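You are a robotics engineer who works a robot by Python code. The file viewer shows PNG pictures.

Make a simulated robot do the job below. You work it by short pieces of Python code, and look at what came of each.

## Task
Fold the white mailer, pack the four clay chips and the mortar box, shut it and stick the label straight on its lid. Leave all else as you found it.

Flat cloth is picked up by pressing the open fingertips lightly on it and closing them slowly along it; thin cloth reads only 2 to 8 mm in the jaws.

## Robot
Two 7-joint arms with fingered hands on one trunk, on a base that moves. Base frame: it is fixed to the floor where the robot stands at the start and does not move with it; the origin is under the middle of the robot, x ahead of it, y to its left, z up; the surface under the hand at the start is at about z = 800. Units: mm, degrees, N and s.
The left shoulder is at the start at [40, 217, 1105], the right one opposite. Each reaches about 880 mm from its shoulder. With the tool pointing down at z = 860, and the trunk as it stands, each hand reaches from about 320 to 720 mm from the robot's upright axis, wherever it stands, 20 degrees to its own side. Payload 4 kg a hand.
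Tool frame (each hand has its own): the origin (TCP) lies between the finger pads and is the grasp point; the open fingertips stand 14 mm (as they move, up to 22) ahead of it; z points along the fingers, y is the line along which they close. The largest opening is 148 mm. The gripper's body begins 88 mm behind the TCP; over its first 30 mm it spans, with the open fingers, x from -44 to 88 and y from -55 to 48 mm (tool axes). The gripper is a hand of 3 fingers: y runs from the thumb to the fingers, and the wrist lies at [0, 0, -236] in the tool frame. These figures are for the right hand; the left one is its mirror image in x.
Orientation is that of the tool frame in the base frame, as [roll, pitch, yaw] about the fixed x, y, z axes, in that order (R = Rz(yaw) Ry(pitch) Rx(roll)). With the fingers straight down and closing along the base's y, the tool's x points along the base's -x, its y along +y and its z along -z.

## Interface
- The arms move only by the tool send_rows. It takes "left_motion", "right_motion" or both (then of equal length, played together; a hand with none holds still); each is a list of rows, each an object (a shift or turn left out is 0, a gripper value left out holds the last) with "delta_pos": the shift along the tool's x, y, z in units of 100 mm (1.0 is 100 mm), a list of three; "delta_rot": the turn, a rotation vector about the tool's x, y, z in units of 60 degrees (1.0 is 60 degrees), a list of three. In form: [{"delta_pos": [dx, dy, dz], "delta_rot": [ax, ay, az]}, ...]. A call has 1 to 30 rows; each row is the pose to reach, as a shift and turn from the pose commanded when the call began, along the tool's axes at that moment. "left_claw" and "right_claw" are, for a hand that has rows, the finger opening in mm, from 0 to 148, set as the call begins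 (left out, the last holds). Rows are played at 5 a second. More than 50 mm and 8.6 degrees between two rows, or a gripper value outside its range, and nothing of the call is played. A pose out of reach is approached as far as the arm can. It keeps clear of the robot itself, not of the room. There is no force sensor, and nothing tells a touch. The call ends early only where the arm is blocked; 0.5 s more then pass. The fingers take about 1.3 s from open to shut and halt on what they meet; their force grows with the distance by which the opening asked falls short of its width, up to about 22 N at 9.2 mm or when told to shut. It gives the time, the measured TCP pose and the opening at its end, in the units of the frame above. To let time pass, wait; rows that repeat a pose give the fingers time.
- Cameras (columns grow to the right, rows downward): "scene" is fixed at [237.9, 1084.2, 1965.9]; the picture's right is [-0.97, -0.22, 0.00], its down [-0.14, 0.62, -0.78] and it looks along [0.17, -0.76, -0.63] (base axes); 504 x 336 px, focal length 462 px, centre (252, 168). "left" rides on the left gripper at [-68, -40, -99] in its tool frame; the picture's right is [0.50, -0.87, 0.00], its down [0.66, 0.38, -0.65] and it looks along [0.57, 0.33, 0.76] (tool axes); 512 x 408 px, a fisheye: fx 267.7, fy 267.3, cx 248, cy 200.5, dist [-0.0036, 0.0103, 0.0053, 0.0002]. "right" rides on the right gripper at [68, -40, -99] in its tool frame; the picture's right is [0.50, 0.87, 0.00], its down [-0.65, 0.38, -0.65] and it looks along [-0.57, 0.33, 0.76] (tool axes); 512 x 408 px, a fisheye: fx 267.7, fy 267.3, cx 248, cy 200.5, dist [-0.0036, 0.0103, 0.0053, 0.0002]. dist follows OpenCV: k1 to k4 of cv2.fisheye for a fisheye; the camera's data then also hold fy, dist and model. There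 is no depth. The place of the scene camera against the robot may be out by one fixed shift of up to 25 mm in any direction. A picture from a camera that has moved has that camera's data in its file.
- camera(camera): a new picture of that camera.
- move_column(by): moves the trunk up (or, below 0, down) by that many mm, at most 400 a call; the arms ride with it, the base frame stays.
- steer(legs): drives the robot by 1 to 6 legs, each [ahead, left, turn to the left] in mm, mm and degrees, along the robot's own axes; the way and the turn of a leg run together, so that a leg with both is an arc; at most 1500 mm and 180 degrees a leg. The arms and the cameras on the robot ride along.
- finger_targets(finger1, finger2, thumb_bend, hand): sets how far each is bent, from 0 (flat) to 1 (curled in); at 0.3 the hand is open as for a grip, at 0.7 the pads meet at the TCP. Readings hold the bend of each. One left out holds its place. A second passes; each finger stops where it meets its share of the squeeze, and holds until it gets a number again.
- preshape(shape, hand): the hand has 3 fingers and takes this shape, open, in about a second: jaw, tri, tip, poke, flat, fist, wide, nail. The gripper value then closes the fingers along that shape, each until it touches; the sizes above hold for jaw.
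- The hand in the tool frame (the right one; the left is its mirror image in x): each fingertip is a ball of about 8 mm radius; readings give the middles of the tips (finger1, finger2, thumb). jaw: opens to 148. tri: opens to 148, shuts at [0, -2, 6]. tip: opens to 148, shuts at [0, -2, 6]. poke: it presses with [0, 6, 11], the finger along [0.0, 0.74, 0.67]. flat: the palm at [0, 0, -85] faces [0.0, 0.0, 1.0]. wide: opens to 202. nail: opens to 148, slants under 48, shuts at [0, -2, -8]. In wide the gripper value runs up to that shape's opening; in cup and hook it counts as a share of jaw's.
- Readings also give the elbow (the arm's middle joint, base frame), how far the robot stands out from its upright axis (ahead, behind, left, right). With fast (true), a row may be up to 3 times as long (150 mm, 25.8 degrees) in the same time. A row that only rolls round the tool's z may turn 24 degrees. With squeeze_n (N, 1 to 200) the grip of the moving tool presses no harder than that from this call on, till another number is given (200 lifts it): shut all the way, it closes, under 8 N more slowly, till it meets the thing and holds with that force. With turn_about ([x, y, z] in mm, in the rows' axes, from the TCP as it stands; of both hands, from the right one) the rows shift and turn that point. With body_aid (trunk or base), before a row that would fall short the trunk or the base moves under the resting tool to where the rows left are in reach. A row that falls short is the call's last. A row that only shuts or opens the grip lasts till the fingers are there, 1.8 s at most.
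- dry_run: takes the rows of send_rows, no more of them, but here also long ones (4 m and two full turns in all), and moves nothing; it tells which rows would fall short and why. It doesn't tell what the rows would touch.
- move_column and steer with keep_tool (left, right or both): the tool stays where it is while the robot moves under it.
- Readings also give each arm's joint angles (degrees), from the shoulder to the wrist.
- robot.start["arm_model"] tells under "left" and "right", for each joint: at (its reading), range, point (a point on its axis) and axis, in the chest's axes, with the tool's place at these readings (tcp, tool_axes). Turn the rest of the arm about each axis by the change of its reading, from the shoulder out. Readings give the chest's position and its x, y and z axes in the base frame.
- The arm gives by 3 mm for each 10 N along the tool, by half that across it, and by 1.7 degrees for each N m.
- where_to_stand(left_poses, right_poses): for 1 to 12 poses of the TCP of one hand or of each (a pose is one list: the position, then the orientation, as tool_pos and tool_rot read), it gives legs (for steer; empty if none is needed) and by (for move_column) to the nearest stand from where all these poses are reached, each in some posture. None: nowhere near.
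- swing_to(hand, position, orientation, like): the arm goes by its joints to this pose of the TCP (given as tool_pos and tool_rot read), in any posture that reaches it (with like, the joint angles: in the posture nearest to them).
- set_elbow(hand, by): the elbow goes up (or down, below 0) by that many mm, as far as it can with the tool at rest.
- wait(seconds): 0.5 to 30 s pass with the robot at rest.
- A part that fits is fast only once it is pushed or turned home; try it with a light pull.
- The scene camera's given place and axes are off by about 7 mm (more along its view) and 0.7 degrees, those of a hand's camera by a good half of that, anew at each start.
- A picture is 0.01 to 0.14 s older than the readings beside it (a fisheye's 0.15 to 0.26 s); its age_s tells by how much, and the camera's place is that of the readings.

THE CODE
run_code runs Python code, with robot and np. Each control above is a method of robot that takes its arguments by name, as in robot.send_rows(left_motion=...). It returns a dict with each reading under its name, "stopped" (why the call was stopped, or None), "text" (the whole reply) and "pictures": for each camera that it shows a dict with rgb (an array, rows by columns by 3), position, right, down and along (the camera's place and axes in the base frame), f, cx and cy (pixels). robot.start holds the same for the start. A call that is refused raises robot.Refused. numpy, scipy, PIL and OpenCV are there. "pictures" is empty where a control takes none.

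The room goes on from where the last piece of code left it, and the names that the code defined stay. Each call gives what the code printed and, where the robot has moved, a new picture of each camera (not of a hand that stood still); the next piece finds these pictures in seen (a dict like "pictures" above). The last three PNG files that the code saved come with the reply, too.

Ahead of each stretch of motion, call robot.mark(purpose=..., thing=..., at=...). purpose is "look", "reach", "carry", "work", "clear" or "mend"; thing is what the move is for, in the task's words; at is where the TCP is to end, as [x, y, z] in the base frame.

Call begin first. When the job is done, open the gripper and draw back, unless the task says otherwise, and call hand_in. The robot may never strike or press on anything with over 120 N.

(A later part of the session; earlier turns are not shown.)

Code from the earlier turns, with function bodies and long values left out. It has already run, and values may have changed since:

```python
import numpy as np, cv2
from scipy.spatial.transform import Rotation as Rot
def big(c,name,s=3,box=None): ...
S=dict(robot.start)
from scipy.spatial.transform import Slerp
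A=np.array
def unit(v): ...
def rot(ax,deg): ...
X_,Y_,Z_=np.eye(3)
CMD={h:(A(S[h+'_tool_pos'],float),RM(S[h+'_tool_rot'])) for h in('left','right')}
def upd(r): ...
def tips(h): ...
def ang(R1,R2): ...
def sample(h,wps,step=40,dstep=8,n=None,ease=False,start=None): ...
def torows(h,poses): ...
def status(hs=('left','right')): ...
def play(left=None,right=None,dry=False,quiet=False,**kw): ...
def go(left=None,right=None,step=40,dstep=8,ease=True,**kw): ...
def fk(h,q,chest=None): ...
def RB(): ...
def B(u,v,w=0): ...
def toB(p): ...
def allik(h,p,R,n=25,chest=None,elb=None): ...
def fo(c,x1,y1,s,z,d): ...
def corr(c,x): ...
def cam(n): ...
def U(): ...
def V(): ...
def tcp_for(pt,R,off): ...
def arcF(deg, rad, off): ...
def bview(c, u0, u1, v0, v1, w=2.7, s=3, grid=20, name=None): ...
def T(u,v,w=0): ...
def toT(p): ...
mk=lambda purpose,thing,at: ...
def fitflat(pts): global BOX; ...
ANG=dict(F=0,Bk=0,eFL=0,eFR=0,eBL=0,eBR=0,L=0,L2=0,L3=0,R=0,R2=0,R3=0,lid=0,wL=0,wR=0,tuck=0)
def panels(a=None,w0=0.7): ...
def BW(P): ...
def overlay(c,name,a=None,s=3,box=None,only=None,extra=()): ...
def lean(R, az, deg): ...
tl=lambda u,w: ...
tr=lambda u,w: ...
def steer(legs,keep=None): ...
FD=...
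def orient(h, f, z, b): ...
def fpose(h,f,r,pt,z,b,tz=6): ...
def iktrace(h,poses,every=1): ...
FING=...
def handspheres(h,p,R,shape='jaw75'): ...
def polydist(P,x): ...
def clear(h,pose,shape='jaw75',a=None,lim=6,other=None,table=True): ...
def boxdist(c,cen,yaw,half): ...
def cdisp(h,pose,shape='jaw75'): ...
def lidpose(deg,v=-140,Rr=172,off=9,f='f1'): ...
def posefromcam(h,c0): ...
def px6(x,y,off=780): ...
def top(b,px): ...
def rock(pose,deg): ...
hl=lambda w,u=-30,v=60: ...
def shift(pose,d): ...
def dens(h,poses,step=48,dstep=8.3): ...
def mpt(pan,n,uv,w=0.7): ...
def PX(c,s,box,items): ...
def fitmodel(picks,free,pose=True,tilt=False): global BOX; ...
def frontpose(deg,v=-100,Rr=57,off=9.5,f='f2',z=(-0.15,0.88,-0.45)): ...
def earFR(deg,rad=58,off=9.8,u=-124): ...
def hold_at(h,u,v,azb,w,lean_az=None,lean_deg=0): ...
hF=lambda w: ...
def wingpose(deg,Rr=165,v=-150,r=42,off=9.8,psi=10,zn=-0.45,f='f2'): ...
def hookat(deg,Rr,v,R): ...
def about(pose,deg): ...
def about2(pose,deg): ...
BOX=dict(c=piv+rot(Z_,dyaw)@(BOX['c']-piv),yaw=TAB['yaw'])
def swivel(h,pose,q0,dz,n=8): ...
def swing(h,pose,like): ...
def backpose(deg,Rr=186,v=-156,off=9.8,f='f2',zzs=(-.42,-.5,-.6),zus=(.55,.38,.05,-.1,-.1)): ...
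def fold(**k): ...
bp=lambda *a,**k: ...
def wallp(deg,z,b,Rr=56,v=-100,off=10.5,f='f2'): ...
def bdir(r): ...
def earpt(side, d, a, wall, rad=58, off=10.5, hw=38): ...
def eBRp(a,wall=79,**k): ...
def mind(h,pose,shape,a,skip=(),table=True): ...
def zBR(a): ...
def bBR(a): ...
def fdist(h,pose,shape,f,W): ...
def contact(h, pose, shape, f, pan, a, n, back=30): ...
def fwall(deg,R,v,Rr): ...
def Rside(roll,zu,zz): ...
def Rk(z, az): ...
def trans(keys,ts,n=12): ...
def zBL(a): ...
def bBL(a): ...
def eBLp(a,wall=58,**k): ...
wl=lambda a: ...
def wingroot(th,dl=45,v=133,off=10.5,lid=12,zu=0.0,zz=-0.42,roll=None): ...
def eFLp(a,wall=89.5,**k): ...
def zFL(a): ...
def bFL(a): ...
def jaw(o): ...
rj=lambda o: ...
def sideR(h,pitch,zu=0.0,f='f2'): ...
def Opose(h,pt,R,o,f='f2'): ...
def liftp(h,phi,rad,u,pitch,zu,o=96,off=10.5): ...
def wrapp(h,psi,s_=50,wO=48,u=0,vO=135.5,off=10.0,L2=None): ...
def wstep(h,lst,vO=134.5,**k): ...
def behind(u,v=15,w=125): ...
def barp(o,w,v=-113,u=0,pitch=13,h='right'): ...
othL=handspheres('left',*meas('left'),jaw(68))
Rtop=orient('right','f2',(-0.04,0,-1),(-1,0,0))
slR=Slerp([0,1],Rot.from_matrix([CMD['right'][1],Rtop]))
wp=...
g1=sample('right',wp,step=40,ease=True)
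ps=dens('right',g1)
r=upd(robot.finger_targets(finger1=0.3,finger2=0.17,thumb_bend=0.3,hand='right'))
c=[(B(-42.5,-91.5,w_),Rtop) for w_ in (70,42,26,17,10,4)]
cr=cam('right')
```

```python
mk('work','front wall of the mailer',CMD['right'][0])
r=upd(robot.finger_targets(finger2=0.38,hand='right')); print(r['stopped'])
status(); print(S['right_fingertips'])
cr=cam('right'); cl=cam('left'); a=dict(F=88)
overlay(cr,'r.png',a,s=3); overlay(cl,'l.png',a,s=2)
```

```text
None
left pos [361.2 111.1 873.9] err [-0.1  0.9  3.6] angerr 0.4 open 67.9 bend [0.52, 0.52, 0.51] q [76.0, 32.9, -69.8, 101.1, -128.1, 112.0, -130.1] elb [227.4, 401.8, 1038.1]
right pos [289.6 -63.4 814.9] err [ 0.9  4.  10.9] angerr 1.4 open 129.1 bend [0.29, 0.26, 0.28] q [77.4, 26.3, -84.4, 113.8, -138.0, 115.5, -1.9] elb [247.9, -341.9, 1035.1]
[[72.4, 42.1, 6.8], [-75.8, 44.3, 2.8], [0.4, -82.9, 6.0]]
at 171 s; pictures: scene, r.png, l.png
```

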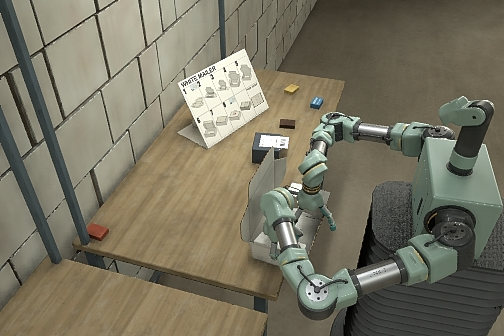

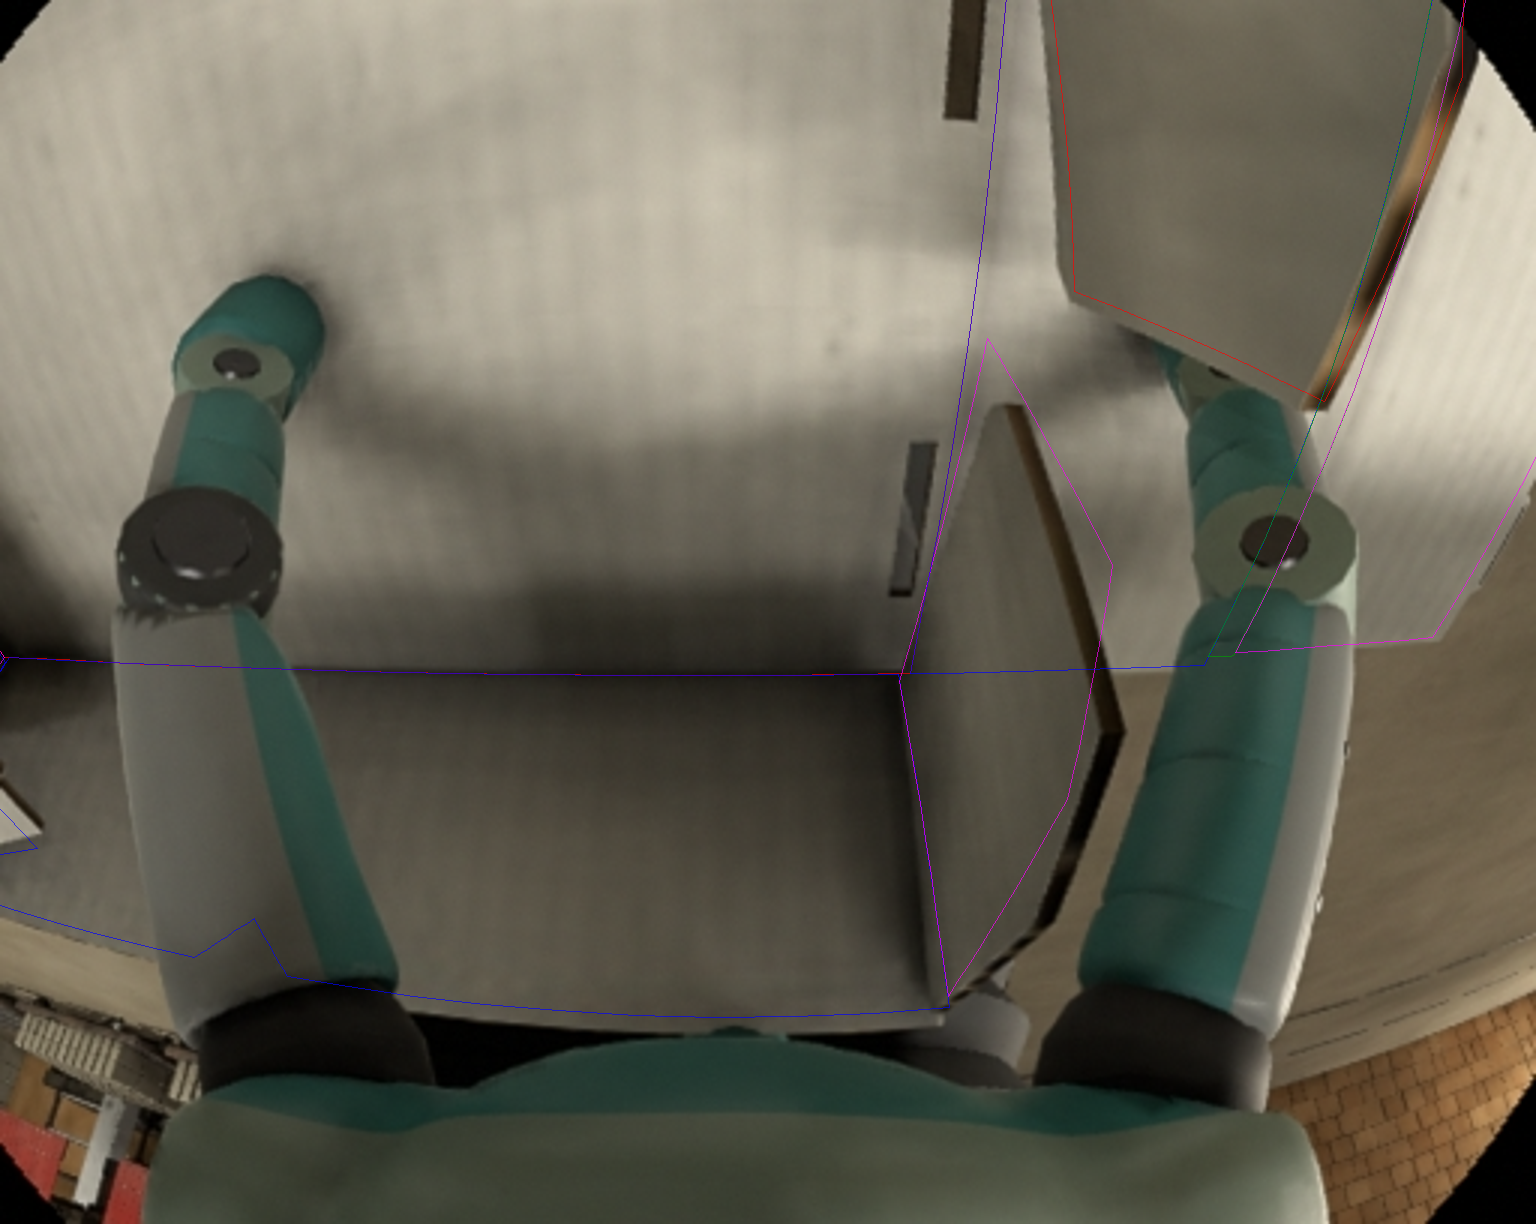

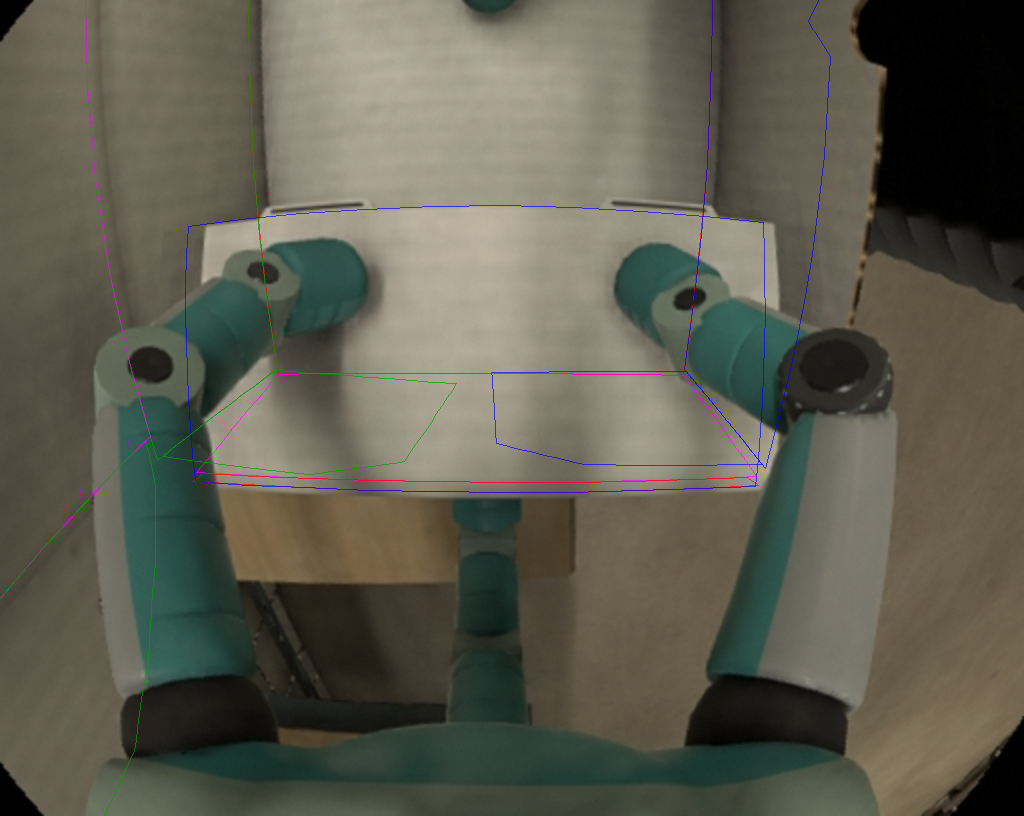

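```python
pr,Rr_=CMD['right']
c=dens('left',[wrapp('left',psi,wO=wO,vO=135.5,u=uu)[0] for psi,wO,uu in [(92,46,0),(72,48,-4),(52,52,-10),(34,56,-18)]])
mk('mend','left side wall of the mailer',c[-1][0])
play(left=c,right=[(A([pr[0],pr[1],801.5]),Rr_)],left_claw=96)
cs=cam('scene'); cr=cam('right'); cl=cam('left'); a=dict(F=86,L2=10,L3=45)
overlay(cs,'s.png',a,7,box=(200,150,360,330)); overlay(cr,'r.png',a,s=2); overlay(cl,'l.png',a,s=3)
print(np.round([toB(t) for t in tips('left')],1),S['right_fingertips'])
```

```text
["left joints allow a turn about the tool's z of: [10.0, -320.0]", "right joints allow a turn about the tool's z of: [190.0, -190.0]"]
left pos [346.5 136.1 905.8] err [-1.  -0.6  0. ] angerr 0.6 open 96.8 bend [0.44, 0.43, 0.44] q [47.2, 42.5, -38.0, 92.2, -90.1, 95.1, -153.1] elb [136.1, 459.9, 932.9]
right pos [289.8 -64.  813.9] err [ 1.1  3.4 12.4] angerr 2.0 open 129.2 bend [0.28, 0.29, 0.3] q [77.2, 26.5, -84.4, 114.2, -138.5, 115.3, -1.4] elb [247.1, -340.6, 1033.4]
[[ 29.4 102.7 129.1]
 [-19.  137.3  50.6]
 [-68.  101.4 128.9]] [[72.8, 41.1, 4.6], [-71.7, 42.5, 5.3], [0.4, -82.9, 6.0]]
at 174 s; pictures: scene, left, s.png, r.png, l.png
```

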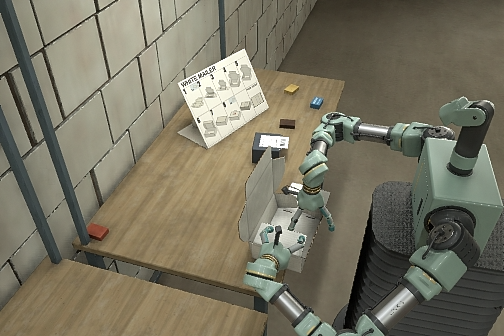

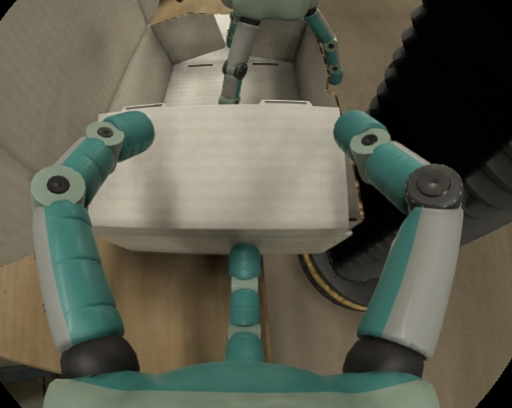

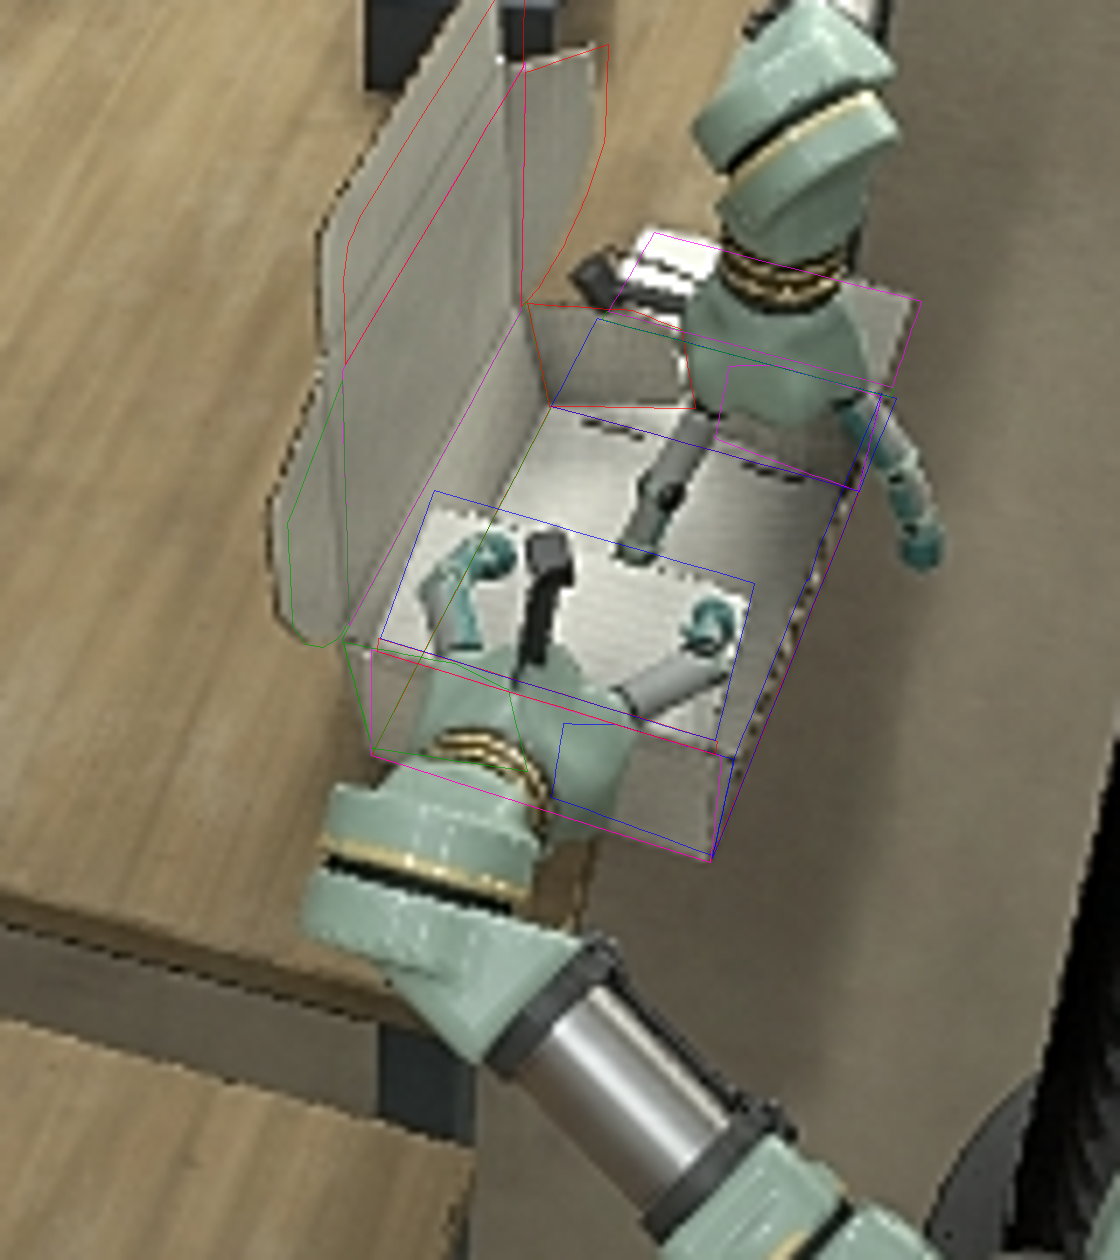

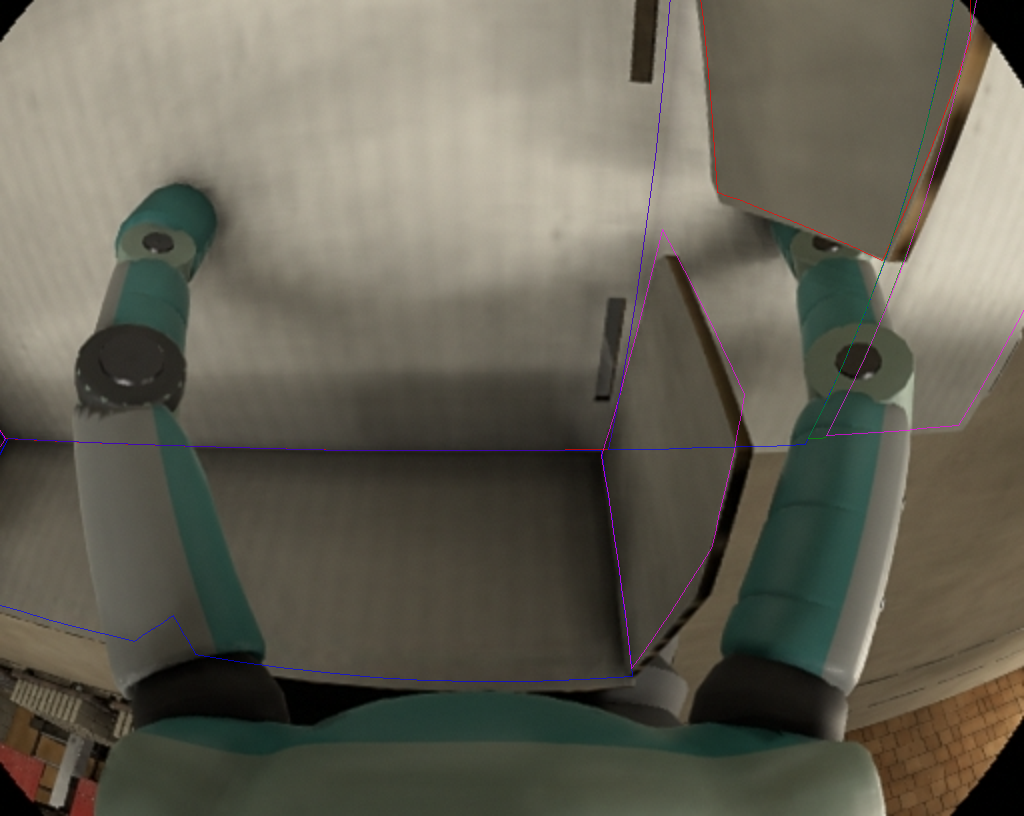

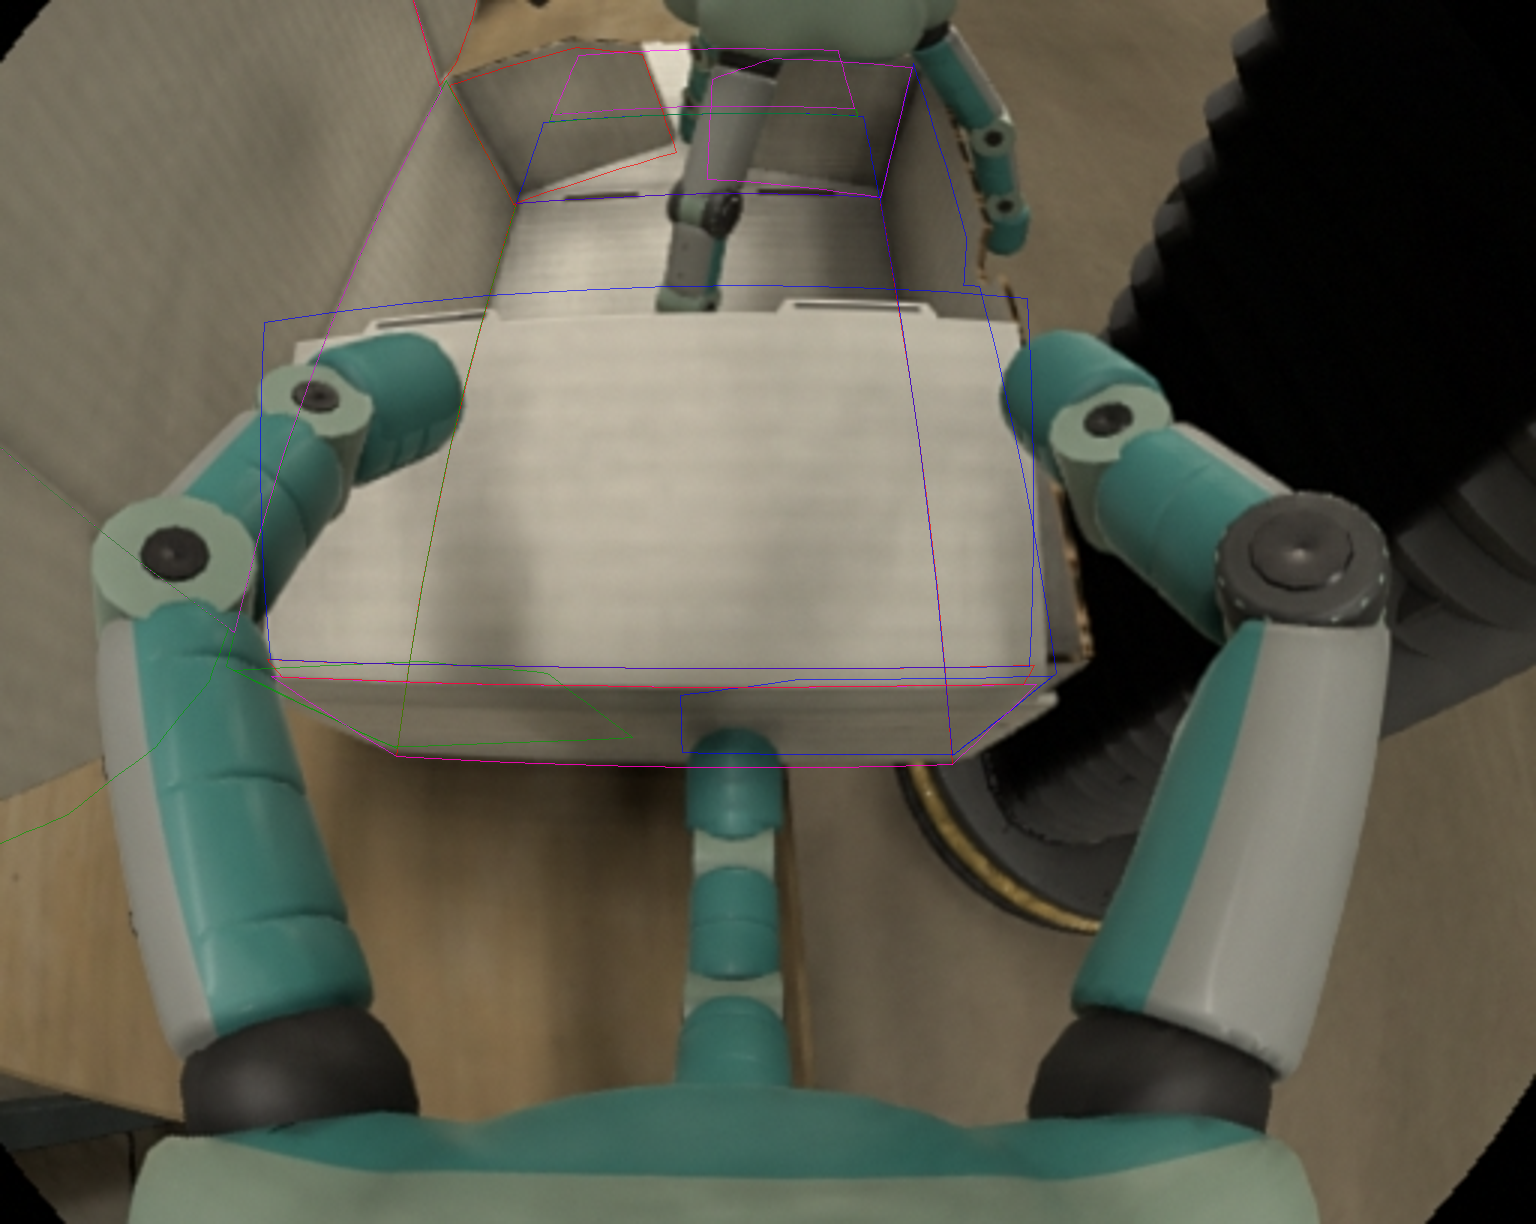

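```python
import inspect
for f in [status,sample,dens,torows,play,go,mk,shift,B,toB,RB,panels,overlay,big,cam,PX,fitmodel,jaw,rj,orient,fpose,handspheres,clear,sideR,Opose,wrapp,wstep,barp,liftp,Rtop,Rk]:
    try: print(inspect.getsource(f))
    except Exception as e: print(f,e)
print(ANG,BOX)
status()
```

```text
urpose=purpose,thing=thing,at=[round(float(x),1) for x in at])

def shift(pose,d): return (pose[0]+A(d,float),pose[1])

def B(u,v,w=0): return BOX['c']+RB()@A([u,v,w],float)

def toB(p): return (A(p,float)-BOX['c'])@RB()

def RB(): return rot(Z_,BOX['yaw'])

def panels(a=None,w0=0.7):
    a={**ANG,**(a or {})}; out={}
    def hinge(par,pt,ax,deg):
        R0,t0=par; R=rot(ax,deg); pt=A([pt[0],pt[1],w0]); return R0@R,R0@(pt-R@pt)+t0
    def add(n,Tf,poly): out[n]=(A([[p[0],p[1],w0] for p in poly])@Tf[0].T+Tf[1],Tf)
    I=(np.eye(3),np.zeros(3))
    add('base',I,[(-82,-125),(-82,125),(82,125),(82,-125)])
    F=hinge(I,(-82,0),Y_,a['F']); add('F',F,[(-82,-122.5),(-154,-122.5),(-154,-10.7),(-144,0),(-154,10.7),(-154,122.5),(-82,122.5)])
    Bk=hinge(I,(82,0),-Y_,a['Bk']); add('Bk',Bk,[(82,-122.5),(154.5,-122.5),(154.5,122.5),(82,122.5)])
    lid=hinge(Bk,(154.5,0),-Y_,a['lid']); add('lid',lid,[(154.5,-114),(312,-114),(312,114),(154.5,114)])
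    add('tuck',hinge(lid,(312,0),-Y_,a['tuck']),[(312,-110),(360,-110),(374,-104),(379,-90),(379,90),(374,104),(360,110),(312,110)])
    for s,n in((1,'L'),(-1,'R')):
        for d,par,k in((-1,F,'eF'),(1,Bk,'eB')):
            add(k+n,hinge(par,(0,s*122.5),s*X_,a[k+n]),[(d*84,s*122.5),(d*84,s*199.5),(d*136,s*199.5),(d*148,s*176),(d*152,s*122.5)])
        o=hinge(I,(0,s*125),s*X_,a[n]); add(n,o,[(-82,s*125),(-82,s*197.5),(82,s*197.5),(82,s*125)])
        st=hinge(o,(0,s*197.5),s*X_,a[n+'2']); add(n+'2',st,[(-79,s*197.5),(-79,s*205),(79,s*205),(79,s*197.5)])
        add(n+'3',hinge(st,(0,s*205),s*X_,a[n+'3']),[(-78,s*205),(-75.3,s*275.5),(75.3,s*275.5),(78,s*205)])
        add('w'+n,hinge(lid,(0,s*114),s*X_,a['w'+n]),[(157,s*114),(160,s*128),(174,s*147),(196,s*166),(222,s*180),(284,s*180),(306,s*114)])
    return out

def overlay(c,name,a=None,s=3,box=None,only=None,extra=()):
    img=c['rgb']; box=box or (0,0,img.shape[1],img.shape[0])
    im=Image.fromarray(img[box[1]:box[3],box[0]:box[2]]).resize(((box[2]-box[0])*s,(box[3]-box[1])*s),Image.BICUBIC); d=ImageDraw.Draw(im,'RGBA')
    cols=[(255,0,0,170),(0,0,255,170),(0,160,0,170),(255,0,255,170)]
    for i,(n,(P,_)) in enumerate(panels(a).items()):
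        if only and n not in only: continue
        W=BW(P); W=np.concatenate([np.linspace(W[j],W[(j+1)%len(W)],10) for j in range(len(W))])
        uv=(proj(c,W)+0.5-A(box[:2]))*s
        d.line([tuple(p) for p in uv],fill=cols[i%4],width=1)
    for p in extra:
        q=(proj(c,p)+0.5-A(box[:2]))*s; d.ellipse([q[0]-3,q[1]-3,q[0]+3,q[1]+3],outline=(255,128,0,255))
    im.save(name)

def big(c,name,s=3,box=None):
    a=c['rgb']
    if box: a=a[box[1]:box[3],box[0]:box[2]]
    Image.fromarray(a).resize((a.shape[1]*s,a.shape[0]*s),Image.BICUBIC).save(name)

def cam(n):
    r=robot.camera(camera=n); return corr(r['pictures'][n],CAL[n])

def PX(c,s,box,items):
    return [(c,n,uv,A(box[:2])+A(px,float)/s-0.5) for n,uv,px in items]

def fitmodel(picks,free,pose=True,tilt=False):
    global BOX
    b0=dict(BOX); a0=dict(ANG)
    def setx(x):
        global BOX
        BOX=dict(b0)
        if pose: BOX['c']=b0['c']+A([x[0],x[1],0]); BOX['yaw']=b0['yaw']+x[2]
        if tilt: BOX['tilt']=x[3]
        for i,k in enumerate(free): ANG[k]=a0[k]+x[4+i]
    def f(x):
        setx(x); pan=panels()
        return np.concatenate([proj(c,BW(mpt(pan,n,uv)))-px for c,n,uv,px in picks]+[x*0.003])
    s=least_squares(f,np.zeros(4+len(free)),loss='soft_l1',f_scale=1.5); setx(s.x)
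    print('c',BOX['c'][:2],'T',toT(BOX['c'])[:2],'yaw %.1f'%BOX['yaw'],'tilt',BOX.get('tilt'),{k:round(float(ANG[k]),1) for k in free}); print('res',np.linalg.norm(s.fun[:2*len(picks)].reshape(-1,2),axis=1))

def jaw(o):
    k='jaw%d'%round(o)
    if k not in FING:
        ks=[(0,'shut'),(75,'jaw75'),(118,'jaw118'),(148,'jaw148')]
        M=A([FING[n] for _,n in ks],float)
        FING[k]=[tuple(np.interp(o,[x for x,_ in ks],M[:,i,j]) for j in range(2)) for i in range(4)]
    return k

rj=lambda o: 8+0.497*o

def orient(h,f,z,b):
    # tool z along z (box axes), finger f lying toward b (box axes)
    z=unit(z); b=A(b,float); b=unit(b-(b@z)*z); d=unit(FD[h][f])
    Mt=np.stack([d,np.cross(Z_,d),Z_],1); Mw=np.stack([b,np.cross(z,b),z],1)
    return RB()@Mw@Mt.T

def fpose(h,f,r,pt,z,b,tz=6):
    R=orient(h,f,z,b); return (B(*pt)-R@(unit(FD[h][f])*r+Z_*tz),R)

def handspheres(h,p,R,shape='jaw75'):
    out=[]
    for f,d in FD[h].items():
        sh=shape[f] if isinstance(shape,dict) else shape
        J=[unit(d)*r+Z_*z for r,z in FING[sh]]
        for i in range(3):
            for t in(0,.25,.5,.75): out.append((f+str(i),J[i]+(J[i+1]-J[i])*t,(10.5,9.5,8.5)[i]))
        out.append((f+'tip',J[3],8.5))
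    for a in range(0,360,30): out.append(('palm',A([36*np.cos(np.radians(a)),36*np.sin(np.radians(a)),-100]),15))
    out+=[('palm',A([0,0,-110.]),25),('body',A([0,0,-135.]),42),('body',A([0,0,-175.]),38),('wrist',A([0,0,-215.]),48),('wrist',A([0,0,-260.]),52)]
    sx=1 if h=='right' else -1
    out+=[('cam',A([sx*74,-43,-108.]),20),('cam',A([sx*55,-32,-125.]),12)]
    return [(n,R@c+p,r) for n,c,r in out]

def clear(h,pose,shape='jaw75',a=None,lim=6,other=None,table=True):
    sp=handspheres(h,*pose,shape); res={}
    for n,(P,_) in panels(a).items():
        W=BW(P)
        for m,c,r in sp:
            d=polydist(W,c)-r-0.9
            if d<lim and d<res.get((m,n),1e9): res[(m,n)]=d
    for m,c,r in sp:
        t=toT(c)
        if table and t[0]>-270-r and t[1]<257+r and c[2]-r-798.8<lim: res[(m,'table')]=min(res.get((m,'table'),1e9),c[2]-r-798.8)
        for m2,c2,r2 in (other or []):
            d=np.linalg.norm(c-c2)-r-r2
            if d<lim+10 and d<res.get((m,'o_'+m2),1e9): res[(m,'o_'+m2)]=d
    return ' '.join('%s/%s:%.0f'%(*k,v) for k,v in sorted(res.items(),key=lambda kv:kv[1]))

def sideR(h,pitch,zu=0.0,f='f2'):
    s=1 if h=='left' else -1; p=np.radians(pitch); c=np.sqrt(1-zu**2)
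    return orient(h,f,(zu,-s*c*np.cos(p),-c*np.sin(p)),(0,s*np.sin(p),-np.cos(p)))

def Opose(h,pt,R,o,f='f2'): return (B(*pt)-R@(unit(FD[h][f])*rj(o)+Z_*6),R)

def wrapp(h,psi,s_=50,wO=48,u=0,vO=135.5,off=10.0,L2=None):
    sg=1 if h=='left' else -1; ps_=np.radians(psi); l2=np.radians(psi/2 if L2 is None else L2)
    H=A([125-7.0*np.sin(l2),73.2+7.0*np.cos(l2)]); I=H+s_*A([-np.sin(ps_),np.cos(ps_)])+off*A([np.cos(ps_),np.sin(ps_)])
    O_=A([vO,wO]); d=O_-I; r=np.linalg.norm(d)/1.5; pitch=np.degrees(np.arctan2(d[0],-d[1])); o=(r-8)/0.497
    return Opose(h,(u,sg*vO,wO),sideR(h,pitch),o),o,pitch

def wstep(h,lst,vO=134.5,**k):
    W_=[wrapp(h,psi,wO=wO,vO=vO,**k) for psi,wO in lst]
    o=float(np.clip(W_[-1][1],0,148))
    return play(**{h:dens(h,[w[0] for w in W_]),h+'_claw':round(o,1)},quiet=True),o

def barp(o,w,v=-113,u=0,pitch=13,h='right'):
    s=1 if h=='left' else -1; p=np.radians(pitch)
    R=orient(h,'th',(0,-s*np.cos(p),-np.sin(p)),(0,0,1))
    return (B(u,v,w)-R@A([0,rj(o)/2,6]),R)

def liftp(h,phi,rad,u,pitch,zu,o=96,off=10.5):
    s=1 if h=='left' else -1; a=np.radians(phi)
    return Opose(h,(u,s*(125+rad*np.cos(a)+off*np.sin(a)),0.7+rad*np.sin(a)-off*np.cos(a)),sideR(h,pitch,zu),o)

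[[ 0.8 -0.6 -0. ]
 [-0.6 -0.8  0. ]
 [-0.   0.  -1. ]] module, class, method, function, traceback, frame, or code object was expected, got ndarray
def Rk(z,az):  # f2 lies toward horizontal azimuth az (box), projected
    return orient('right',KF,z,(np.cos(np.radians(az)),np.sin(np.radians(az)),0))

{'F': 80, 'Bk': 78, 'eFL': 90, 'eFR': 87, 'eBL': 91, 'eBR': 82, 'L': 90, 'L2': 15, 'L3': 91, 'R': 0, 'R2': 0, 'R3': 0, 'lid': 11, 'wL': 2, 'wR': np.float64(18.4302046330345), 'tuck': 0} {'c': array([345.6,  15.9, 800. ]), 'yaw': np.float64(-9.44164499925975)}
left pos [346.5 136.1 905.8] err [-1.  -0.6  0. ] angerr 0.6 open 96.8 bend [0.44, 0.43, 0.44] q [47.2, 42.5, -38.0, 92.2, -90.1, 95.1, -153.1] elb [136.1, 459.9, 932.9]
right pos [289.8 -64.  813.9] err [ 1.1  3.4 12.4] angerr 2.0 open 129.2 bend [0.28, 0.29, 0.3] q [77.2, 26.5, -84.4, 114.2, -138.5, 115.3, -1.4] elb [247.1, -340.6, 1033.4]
at 174 s; pictures: none, as the robot has not moved
```

```python
print(FD,FING.keys())
cs=cam('scene'); cl=cam('left'); cr=cam('right')
big(cs,'s.png',3); big(cl,'l.png',2); big(cr,'r.png',2)
```

```text
{'right': {'f1': array([0.9, 0.5, 0. ]), 'f2': array([-0.9,  0.5,  0. ]), 'th': array([ 0., -1.,  0.])}, 'left': {'f1': array([-0.9,  0.5,  0. ]), 'f2': array([0.9, 0.5, 0. ]), 'th': array([ 0., -1.,  0.])}} dict_keys(['jaw148', 'jaw75', 'nail40', 'shut', 'flat', 'jaw118', 'jaw96', 'jaw98', 'jaw97', 'jaw93', 'jaw83', 'jaw69', 'jaw52', 'jaw38', 'jaw21', 'jaw68', 'jaw90'])
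at 174 s; pictures: s.png, l.png, r.png
```

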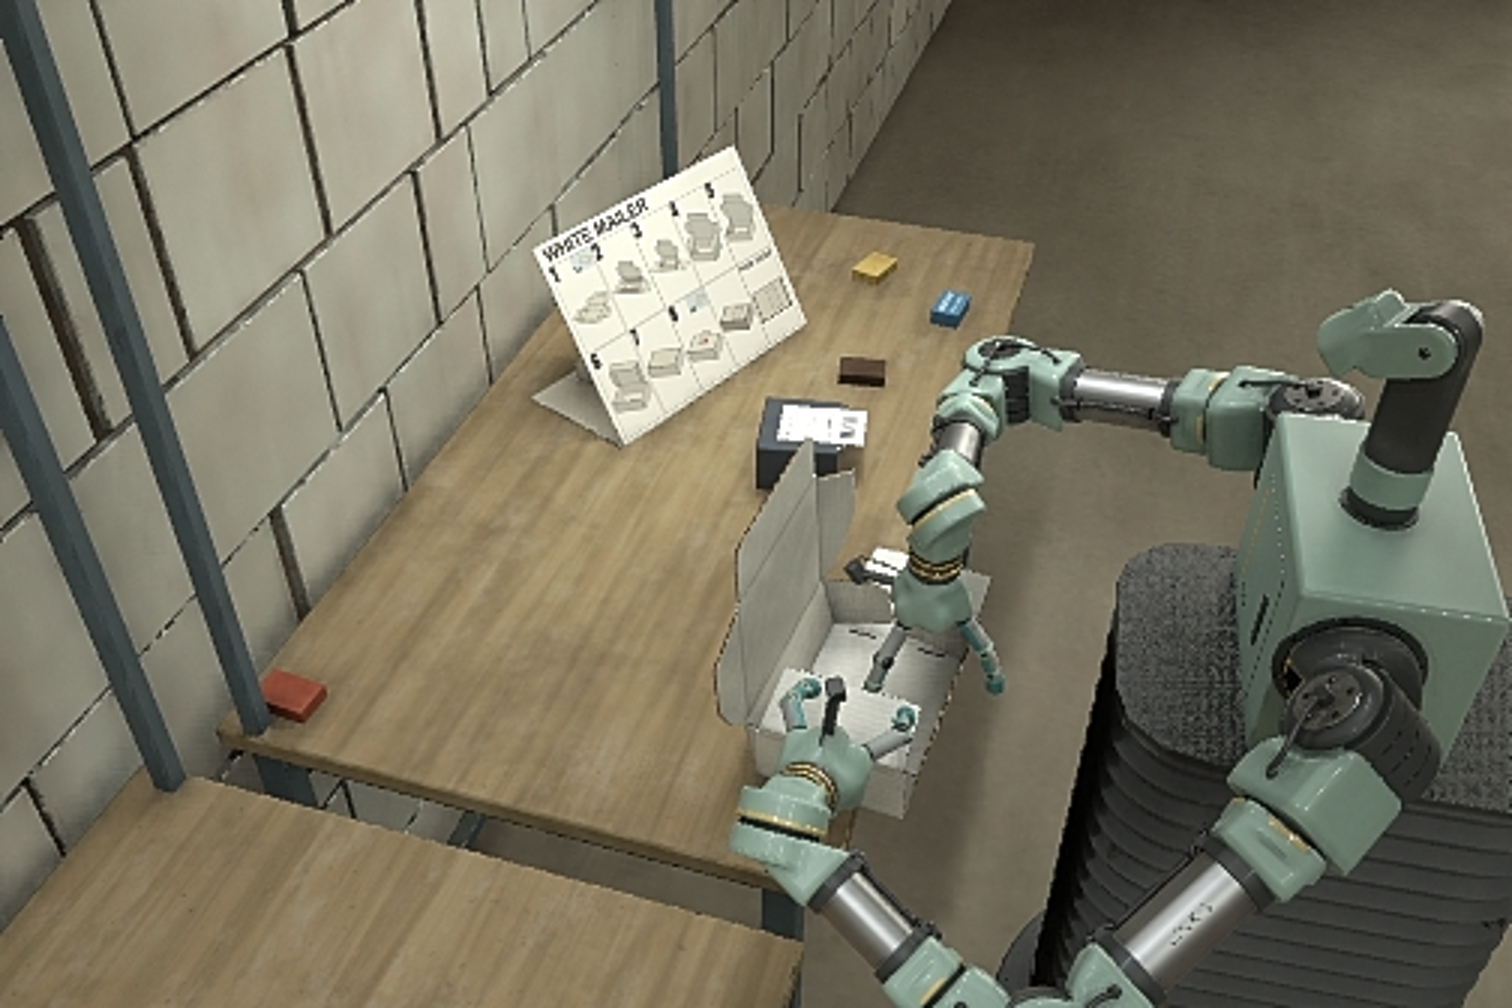

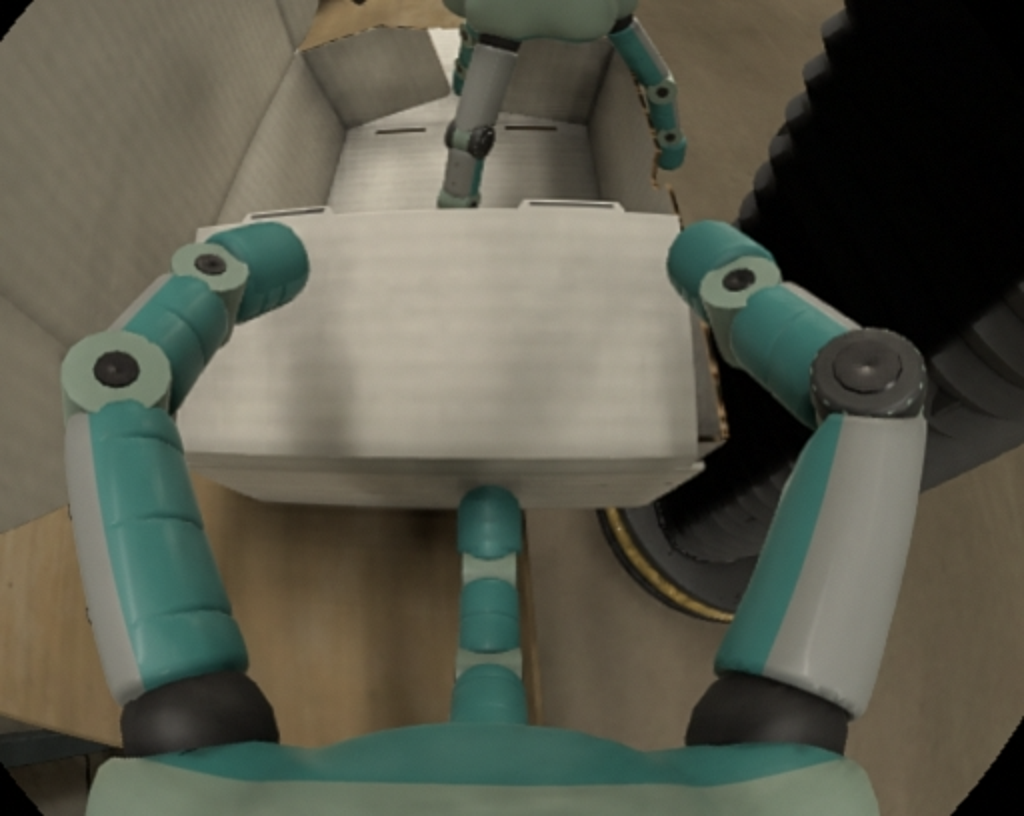

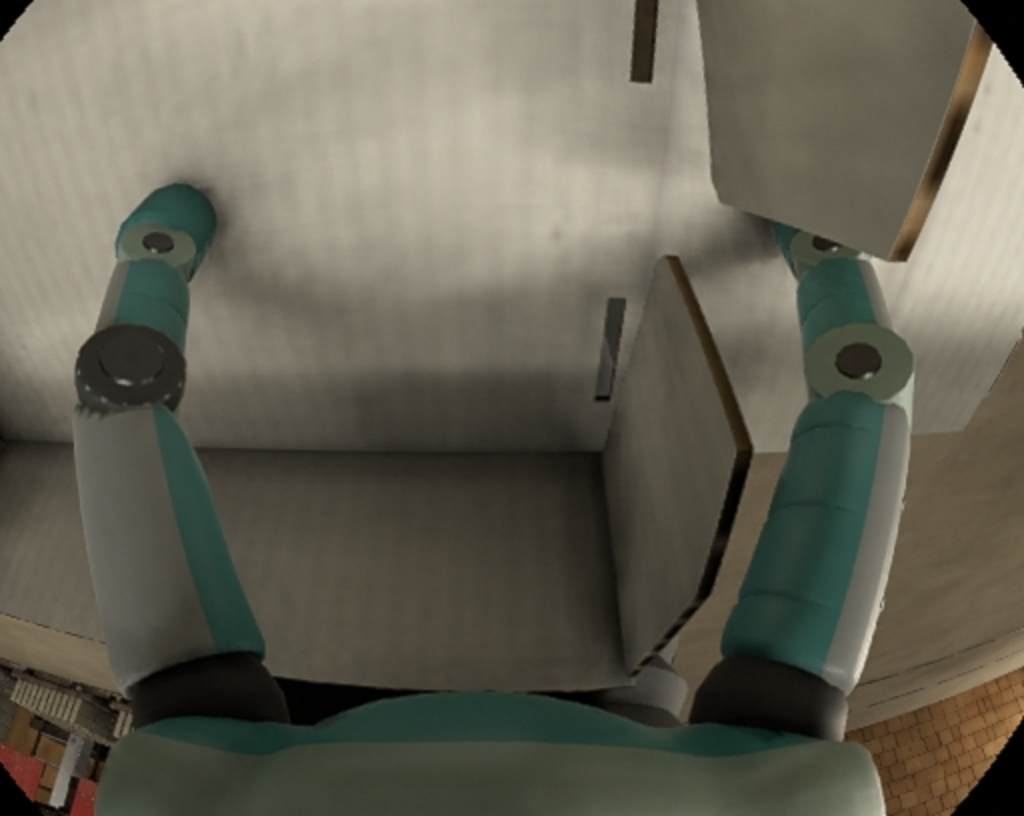

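```python
ANG.update(L=88,L2=8,L3=62,F=83,Bk=76,lid=10)
for k in ['jaw148','jaw118','jaw96','jaw75','shut','flat']: print(k,np.round(A(FING[k],float),1).tolist())
print('L tips',toB(tips('left')),'R tips',toB(tips('right')))
def Lp(f2,roll,pitch,yaw,o,h='left'):
    # tool pointing inward, pitched down, yawed (z toward +u for yaw>0), rolled from 'f2 lowest' (0) toward 'thumb up' (60)
    R=sideR(h,pitch,np.sin(np.radians(yaw)))
    R=R@rot(Z_,roll)
    return Opose(h,f2,R,o)
def ftips(h,pose,o):
    return {f:np.round(toB(pose[0]+pose[1]@(unit(d)*rj(o)+Z_*6)),1) for f,d in FD[h].items()}
for roll in (60,-60):
    p=Lp((-19,137,55),roll,12,0,132); print(roll,ftips('left',p,132))
overlay(cl,'l.png',s=2)
```

```text
jaw148 [[35.0, -88.0], [67.0, -45.0], [78.8, -14.0], [82.0, 6.0]]
jaw118 [[35.0, -88.0], [67.0, -45.0], [68.0, -13.0], [66.5, 6.0]]
jaw96 [[35.0, -88.0], [66.5, -44.5], [60.8, -13.0], [55.5, 6.0]]
jaw75 [[35.0, -88.0], [66.0, -44.0], [54.0, -13.0], [45.0, 6.0]]
shut [[35.0, -88.0], [50.0, -37.0], [24.0, -8.0], [8.0, 6.0]]
flat [[35.0, -88.0], [36.0, -35.0], [37.0, -2.0], [38.0, 15.0]]
L tips [[ 29.4 102.7 129.1]
 [-19.  137.3  50.6]
 [-68.  101.4 128.9]] R tips [[  -0.2 -160.3    8.4]
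 [-125.3  -88.1    9.2]
 [   0.5  -16.7    8.2]]
60 {'f1': array([-82.7, 114. , 163. ]), 'f2': array([-19., 137.,  55.]), 'th': array([-146.5,  137. ,   55. ])}
-60 {'f1': array([108.5, 137. ,  55. ]), 'f2': array([-19., 137.,  55.]), 'th': array([ 44.7, 114. , 163. ])}
at 174 s; pictures: l.png
```

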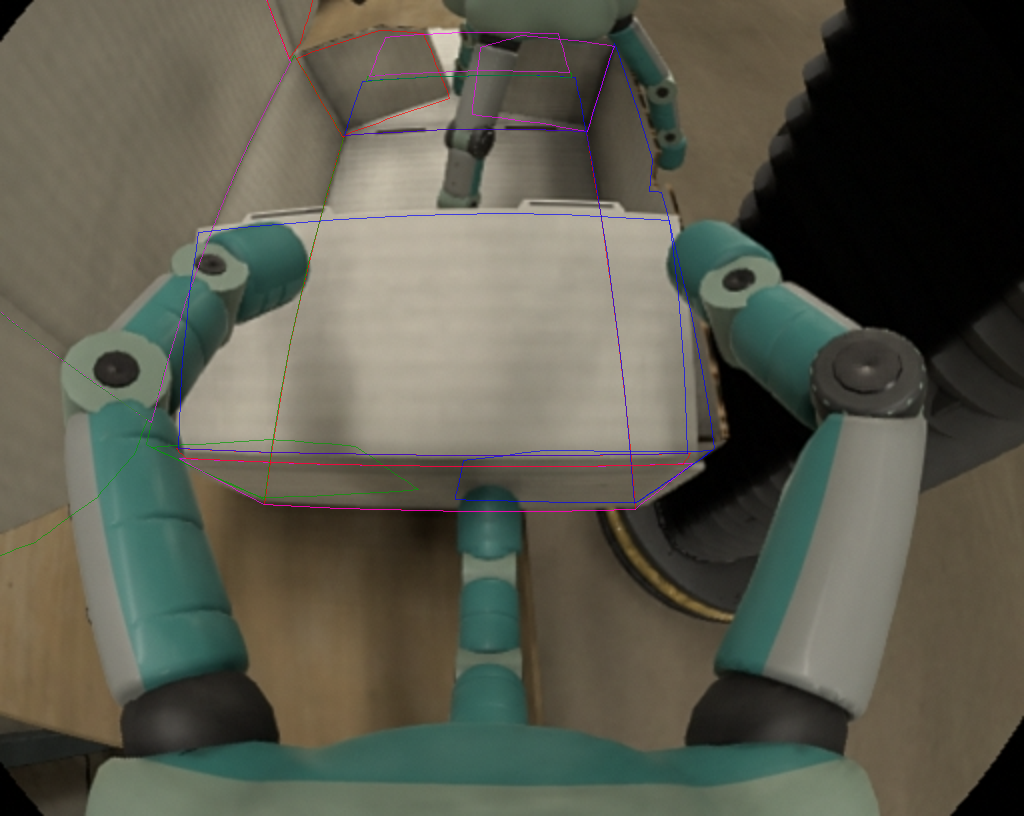

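```python
pL=[Lp((-19+4*t,137,51+7*t),-60*t,23-13*min(1,1.6*t),7*min(1,2*t)-3*max(0,2*t-1),96) for t in np.linspace(0,1,9)[1:]]
for p in pL: print(ftips('left',p,96)['f1'],clear('left',p,jaw(96)))
pL2=[Lp((-15,137,58),-60,10,y,132) for y in (3,-3,-10)]
for p in pL2: print(ftips('left',p,132),clear('left',p,jaw(132)))
p3=Lp((-15,137,58),-60,10,-11,108); print(ftips('left',p3,108),clear('left',p3,jaw(108),a=dict(Bk=90)))
iktrace('left',pL+pL2+[p3])
def about(pose,pt,ax,deg):
    Rr=rot(ax,deg); return (pt+Rr@(pose[0]-pt),Rr@pose[1])
Vax=RB()@Y_; Uax=RB()@X_
pR=about(CMD['right'],B(0,-90,8.3-12.4),Vax,4.5); print(toB(pR[0]),toB(CMD['right'][0]))
iktrace('right',[pR])
```

```text
[ 40.2 112.  124.3] f2tip/L:1 f2tip/eFL:5 f22/L:6
[ 50.1 120.1 119. ] f2tip/L:1 f2tip/eFL:5 f22/L:6
[ 58.7 128.4 112.1] f2tip/L:1 f2tip/eFL:5 f22/L:6
[ 65.9 136.4 103.8] f2tip/L:1 f2tip/eFL:5 f22/L:5
[ 72.1 140.1  93.4] f2tip/L:1 f2tip/eFL:5 f22/L:5
[ 76.8 141.5  82.4] f2tip/L:1 f2tip/eFL:5 f22/L:5 f1tip/L3:5 f1tip/L2:5
[ 79.8 142.6  70.9] f2tip/L:1 f2tip/eFL:5 f22/L:5 f1tip/L:6 f1tip/L2:6
[ 81.3 143.6  59.2] f2tip/L:1 f2tip/eFL:5 f22/L:5
{'f1': array([112.3, 143.6,  59.2]), 'f2': array([-15., 137.,  58.]), 'th': array([ 48.7, 121.1, 167.3])} f2tip/L:1 f2tip/eFL:5 f22/L:5
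{'f1': array([112.3, 130.4,  56.8]), 'f2': array([-15., 137.,  58.]), 'th': array([ 48.7, 114.5, 166.1])} f2tip/L:1 f2tip/eFL:5 f22/L:5
{'f1': array([110.5, 115.2,  54.2]), 'f2': array([-15., 137.,  58.]), 'th': array([ 47.8, 106.9, 164.8])} f2tip/L:1 f2tip/eFL:5 f22/L:5 f1tip/Bk:5 f12/Bk:6
{'f1': array([ 89.9, 116.9,  54.5]), 'f2': array([-15., 137.,  58.]), 'th': array([ 37.4, 110.9, 147.3])} f1tip/Bk:-2 f12/Bk:-0 f12/eBL:-0 f1tip/eBL:0 f2tip/L:1 f12/L:1 f1tip/L:3 th0/wL:4 f2tip/eFL:5 f22/L:5
0 e0.0 [  45.8   41.2  -36.8   87.9  -87.7   94.8 -149.4] elb [129.5 455.9 925. ] wr [-18.6 344.4 188. ]
1 e0.0 [  44.5   40.7  -35.3   86.3  -86.    93.5 -143.1] elb [126.7 453.8 919.1] wr [-18.3 351.1 178. ]
2 e0.0 [  43.1   40.1  -33.9   84.6  -84.3   92.3 -136.9] elb [123.8 451.5 913.1] wr [-18.3 357.7 166.9]
3 e0.0 [  41.8   39.6  -32.6   82.9  -82.5   91.2 -130.9] elb [120.8 449.  907. ] wr [-18.7 363.9 154.7]
4 e0.0 [  42.5   38.2  -33.2   78.2  -80.9   93.6 -127.8] elb [126.7 442.1 905.9] wr [ -9.1 369.6 141.3]
5 e0.0 [  44.1   37.5  -34.8   75.   -80.9   95.4 -122.8] elb [134.1 437.5 909.4] wr [  0.1 370.8 137.5]
6 e0.0 [  45.6   36.7  -36.3   71.9  -81.    97.1 -117.9] elb [141.1 432.8 912.6] wr [  8.6 371.9 133. ]
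7 e0.0 [  46.9   35.9  -37.8   68.7  -81.1   98.9 -113. ] elb [147.6 428.1 915.7] wr [ 16.3 372.9 127.9]
8 e0.0 [  50.9   33.8  -39.8   63.4  -82.1  102.  -115.3] elb [165.6 416.3 927.6] wr [ 36.  371.6 136.7]
9 e0.1 [  56.    30.8  -45.3   54.6  -84.   111.5 -123.9] elb [188.4 397.7 944.1] wr [ 61.3 365.  135.6]
10 e0.1 [  62.3   26.2  -53.3   42.3  -87.6  124.2 -136.8] elb [215.2 368.8 966.6] wr [ 89.6 354.1 133.7]
11 e0.0 [  61.1   27.2  -53.4   44.4  -87.5  124.4 -137. ] elb [209.8 375.  961.4] wr [ 83.6 355.3 127.8]
[-41.9 -91.5   4.8] [-42.5 -91.5   1.5]
0 e0.0 [  75.6   26.6  -83.7  107.5 -133.2  114.6   -8. ] elb [ 239.5 -340.4 1028.2] wr [-14.1 -91.5 238.8]
at 174 s; pictures: none, as the robot has not moved
```

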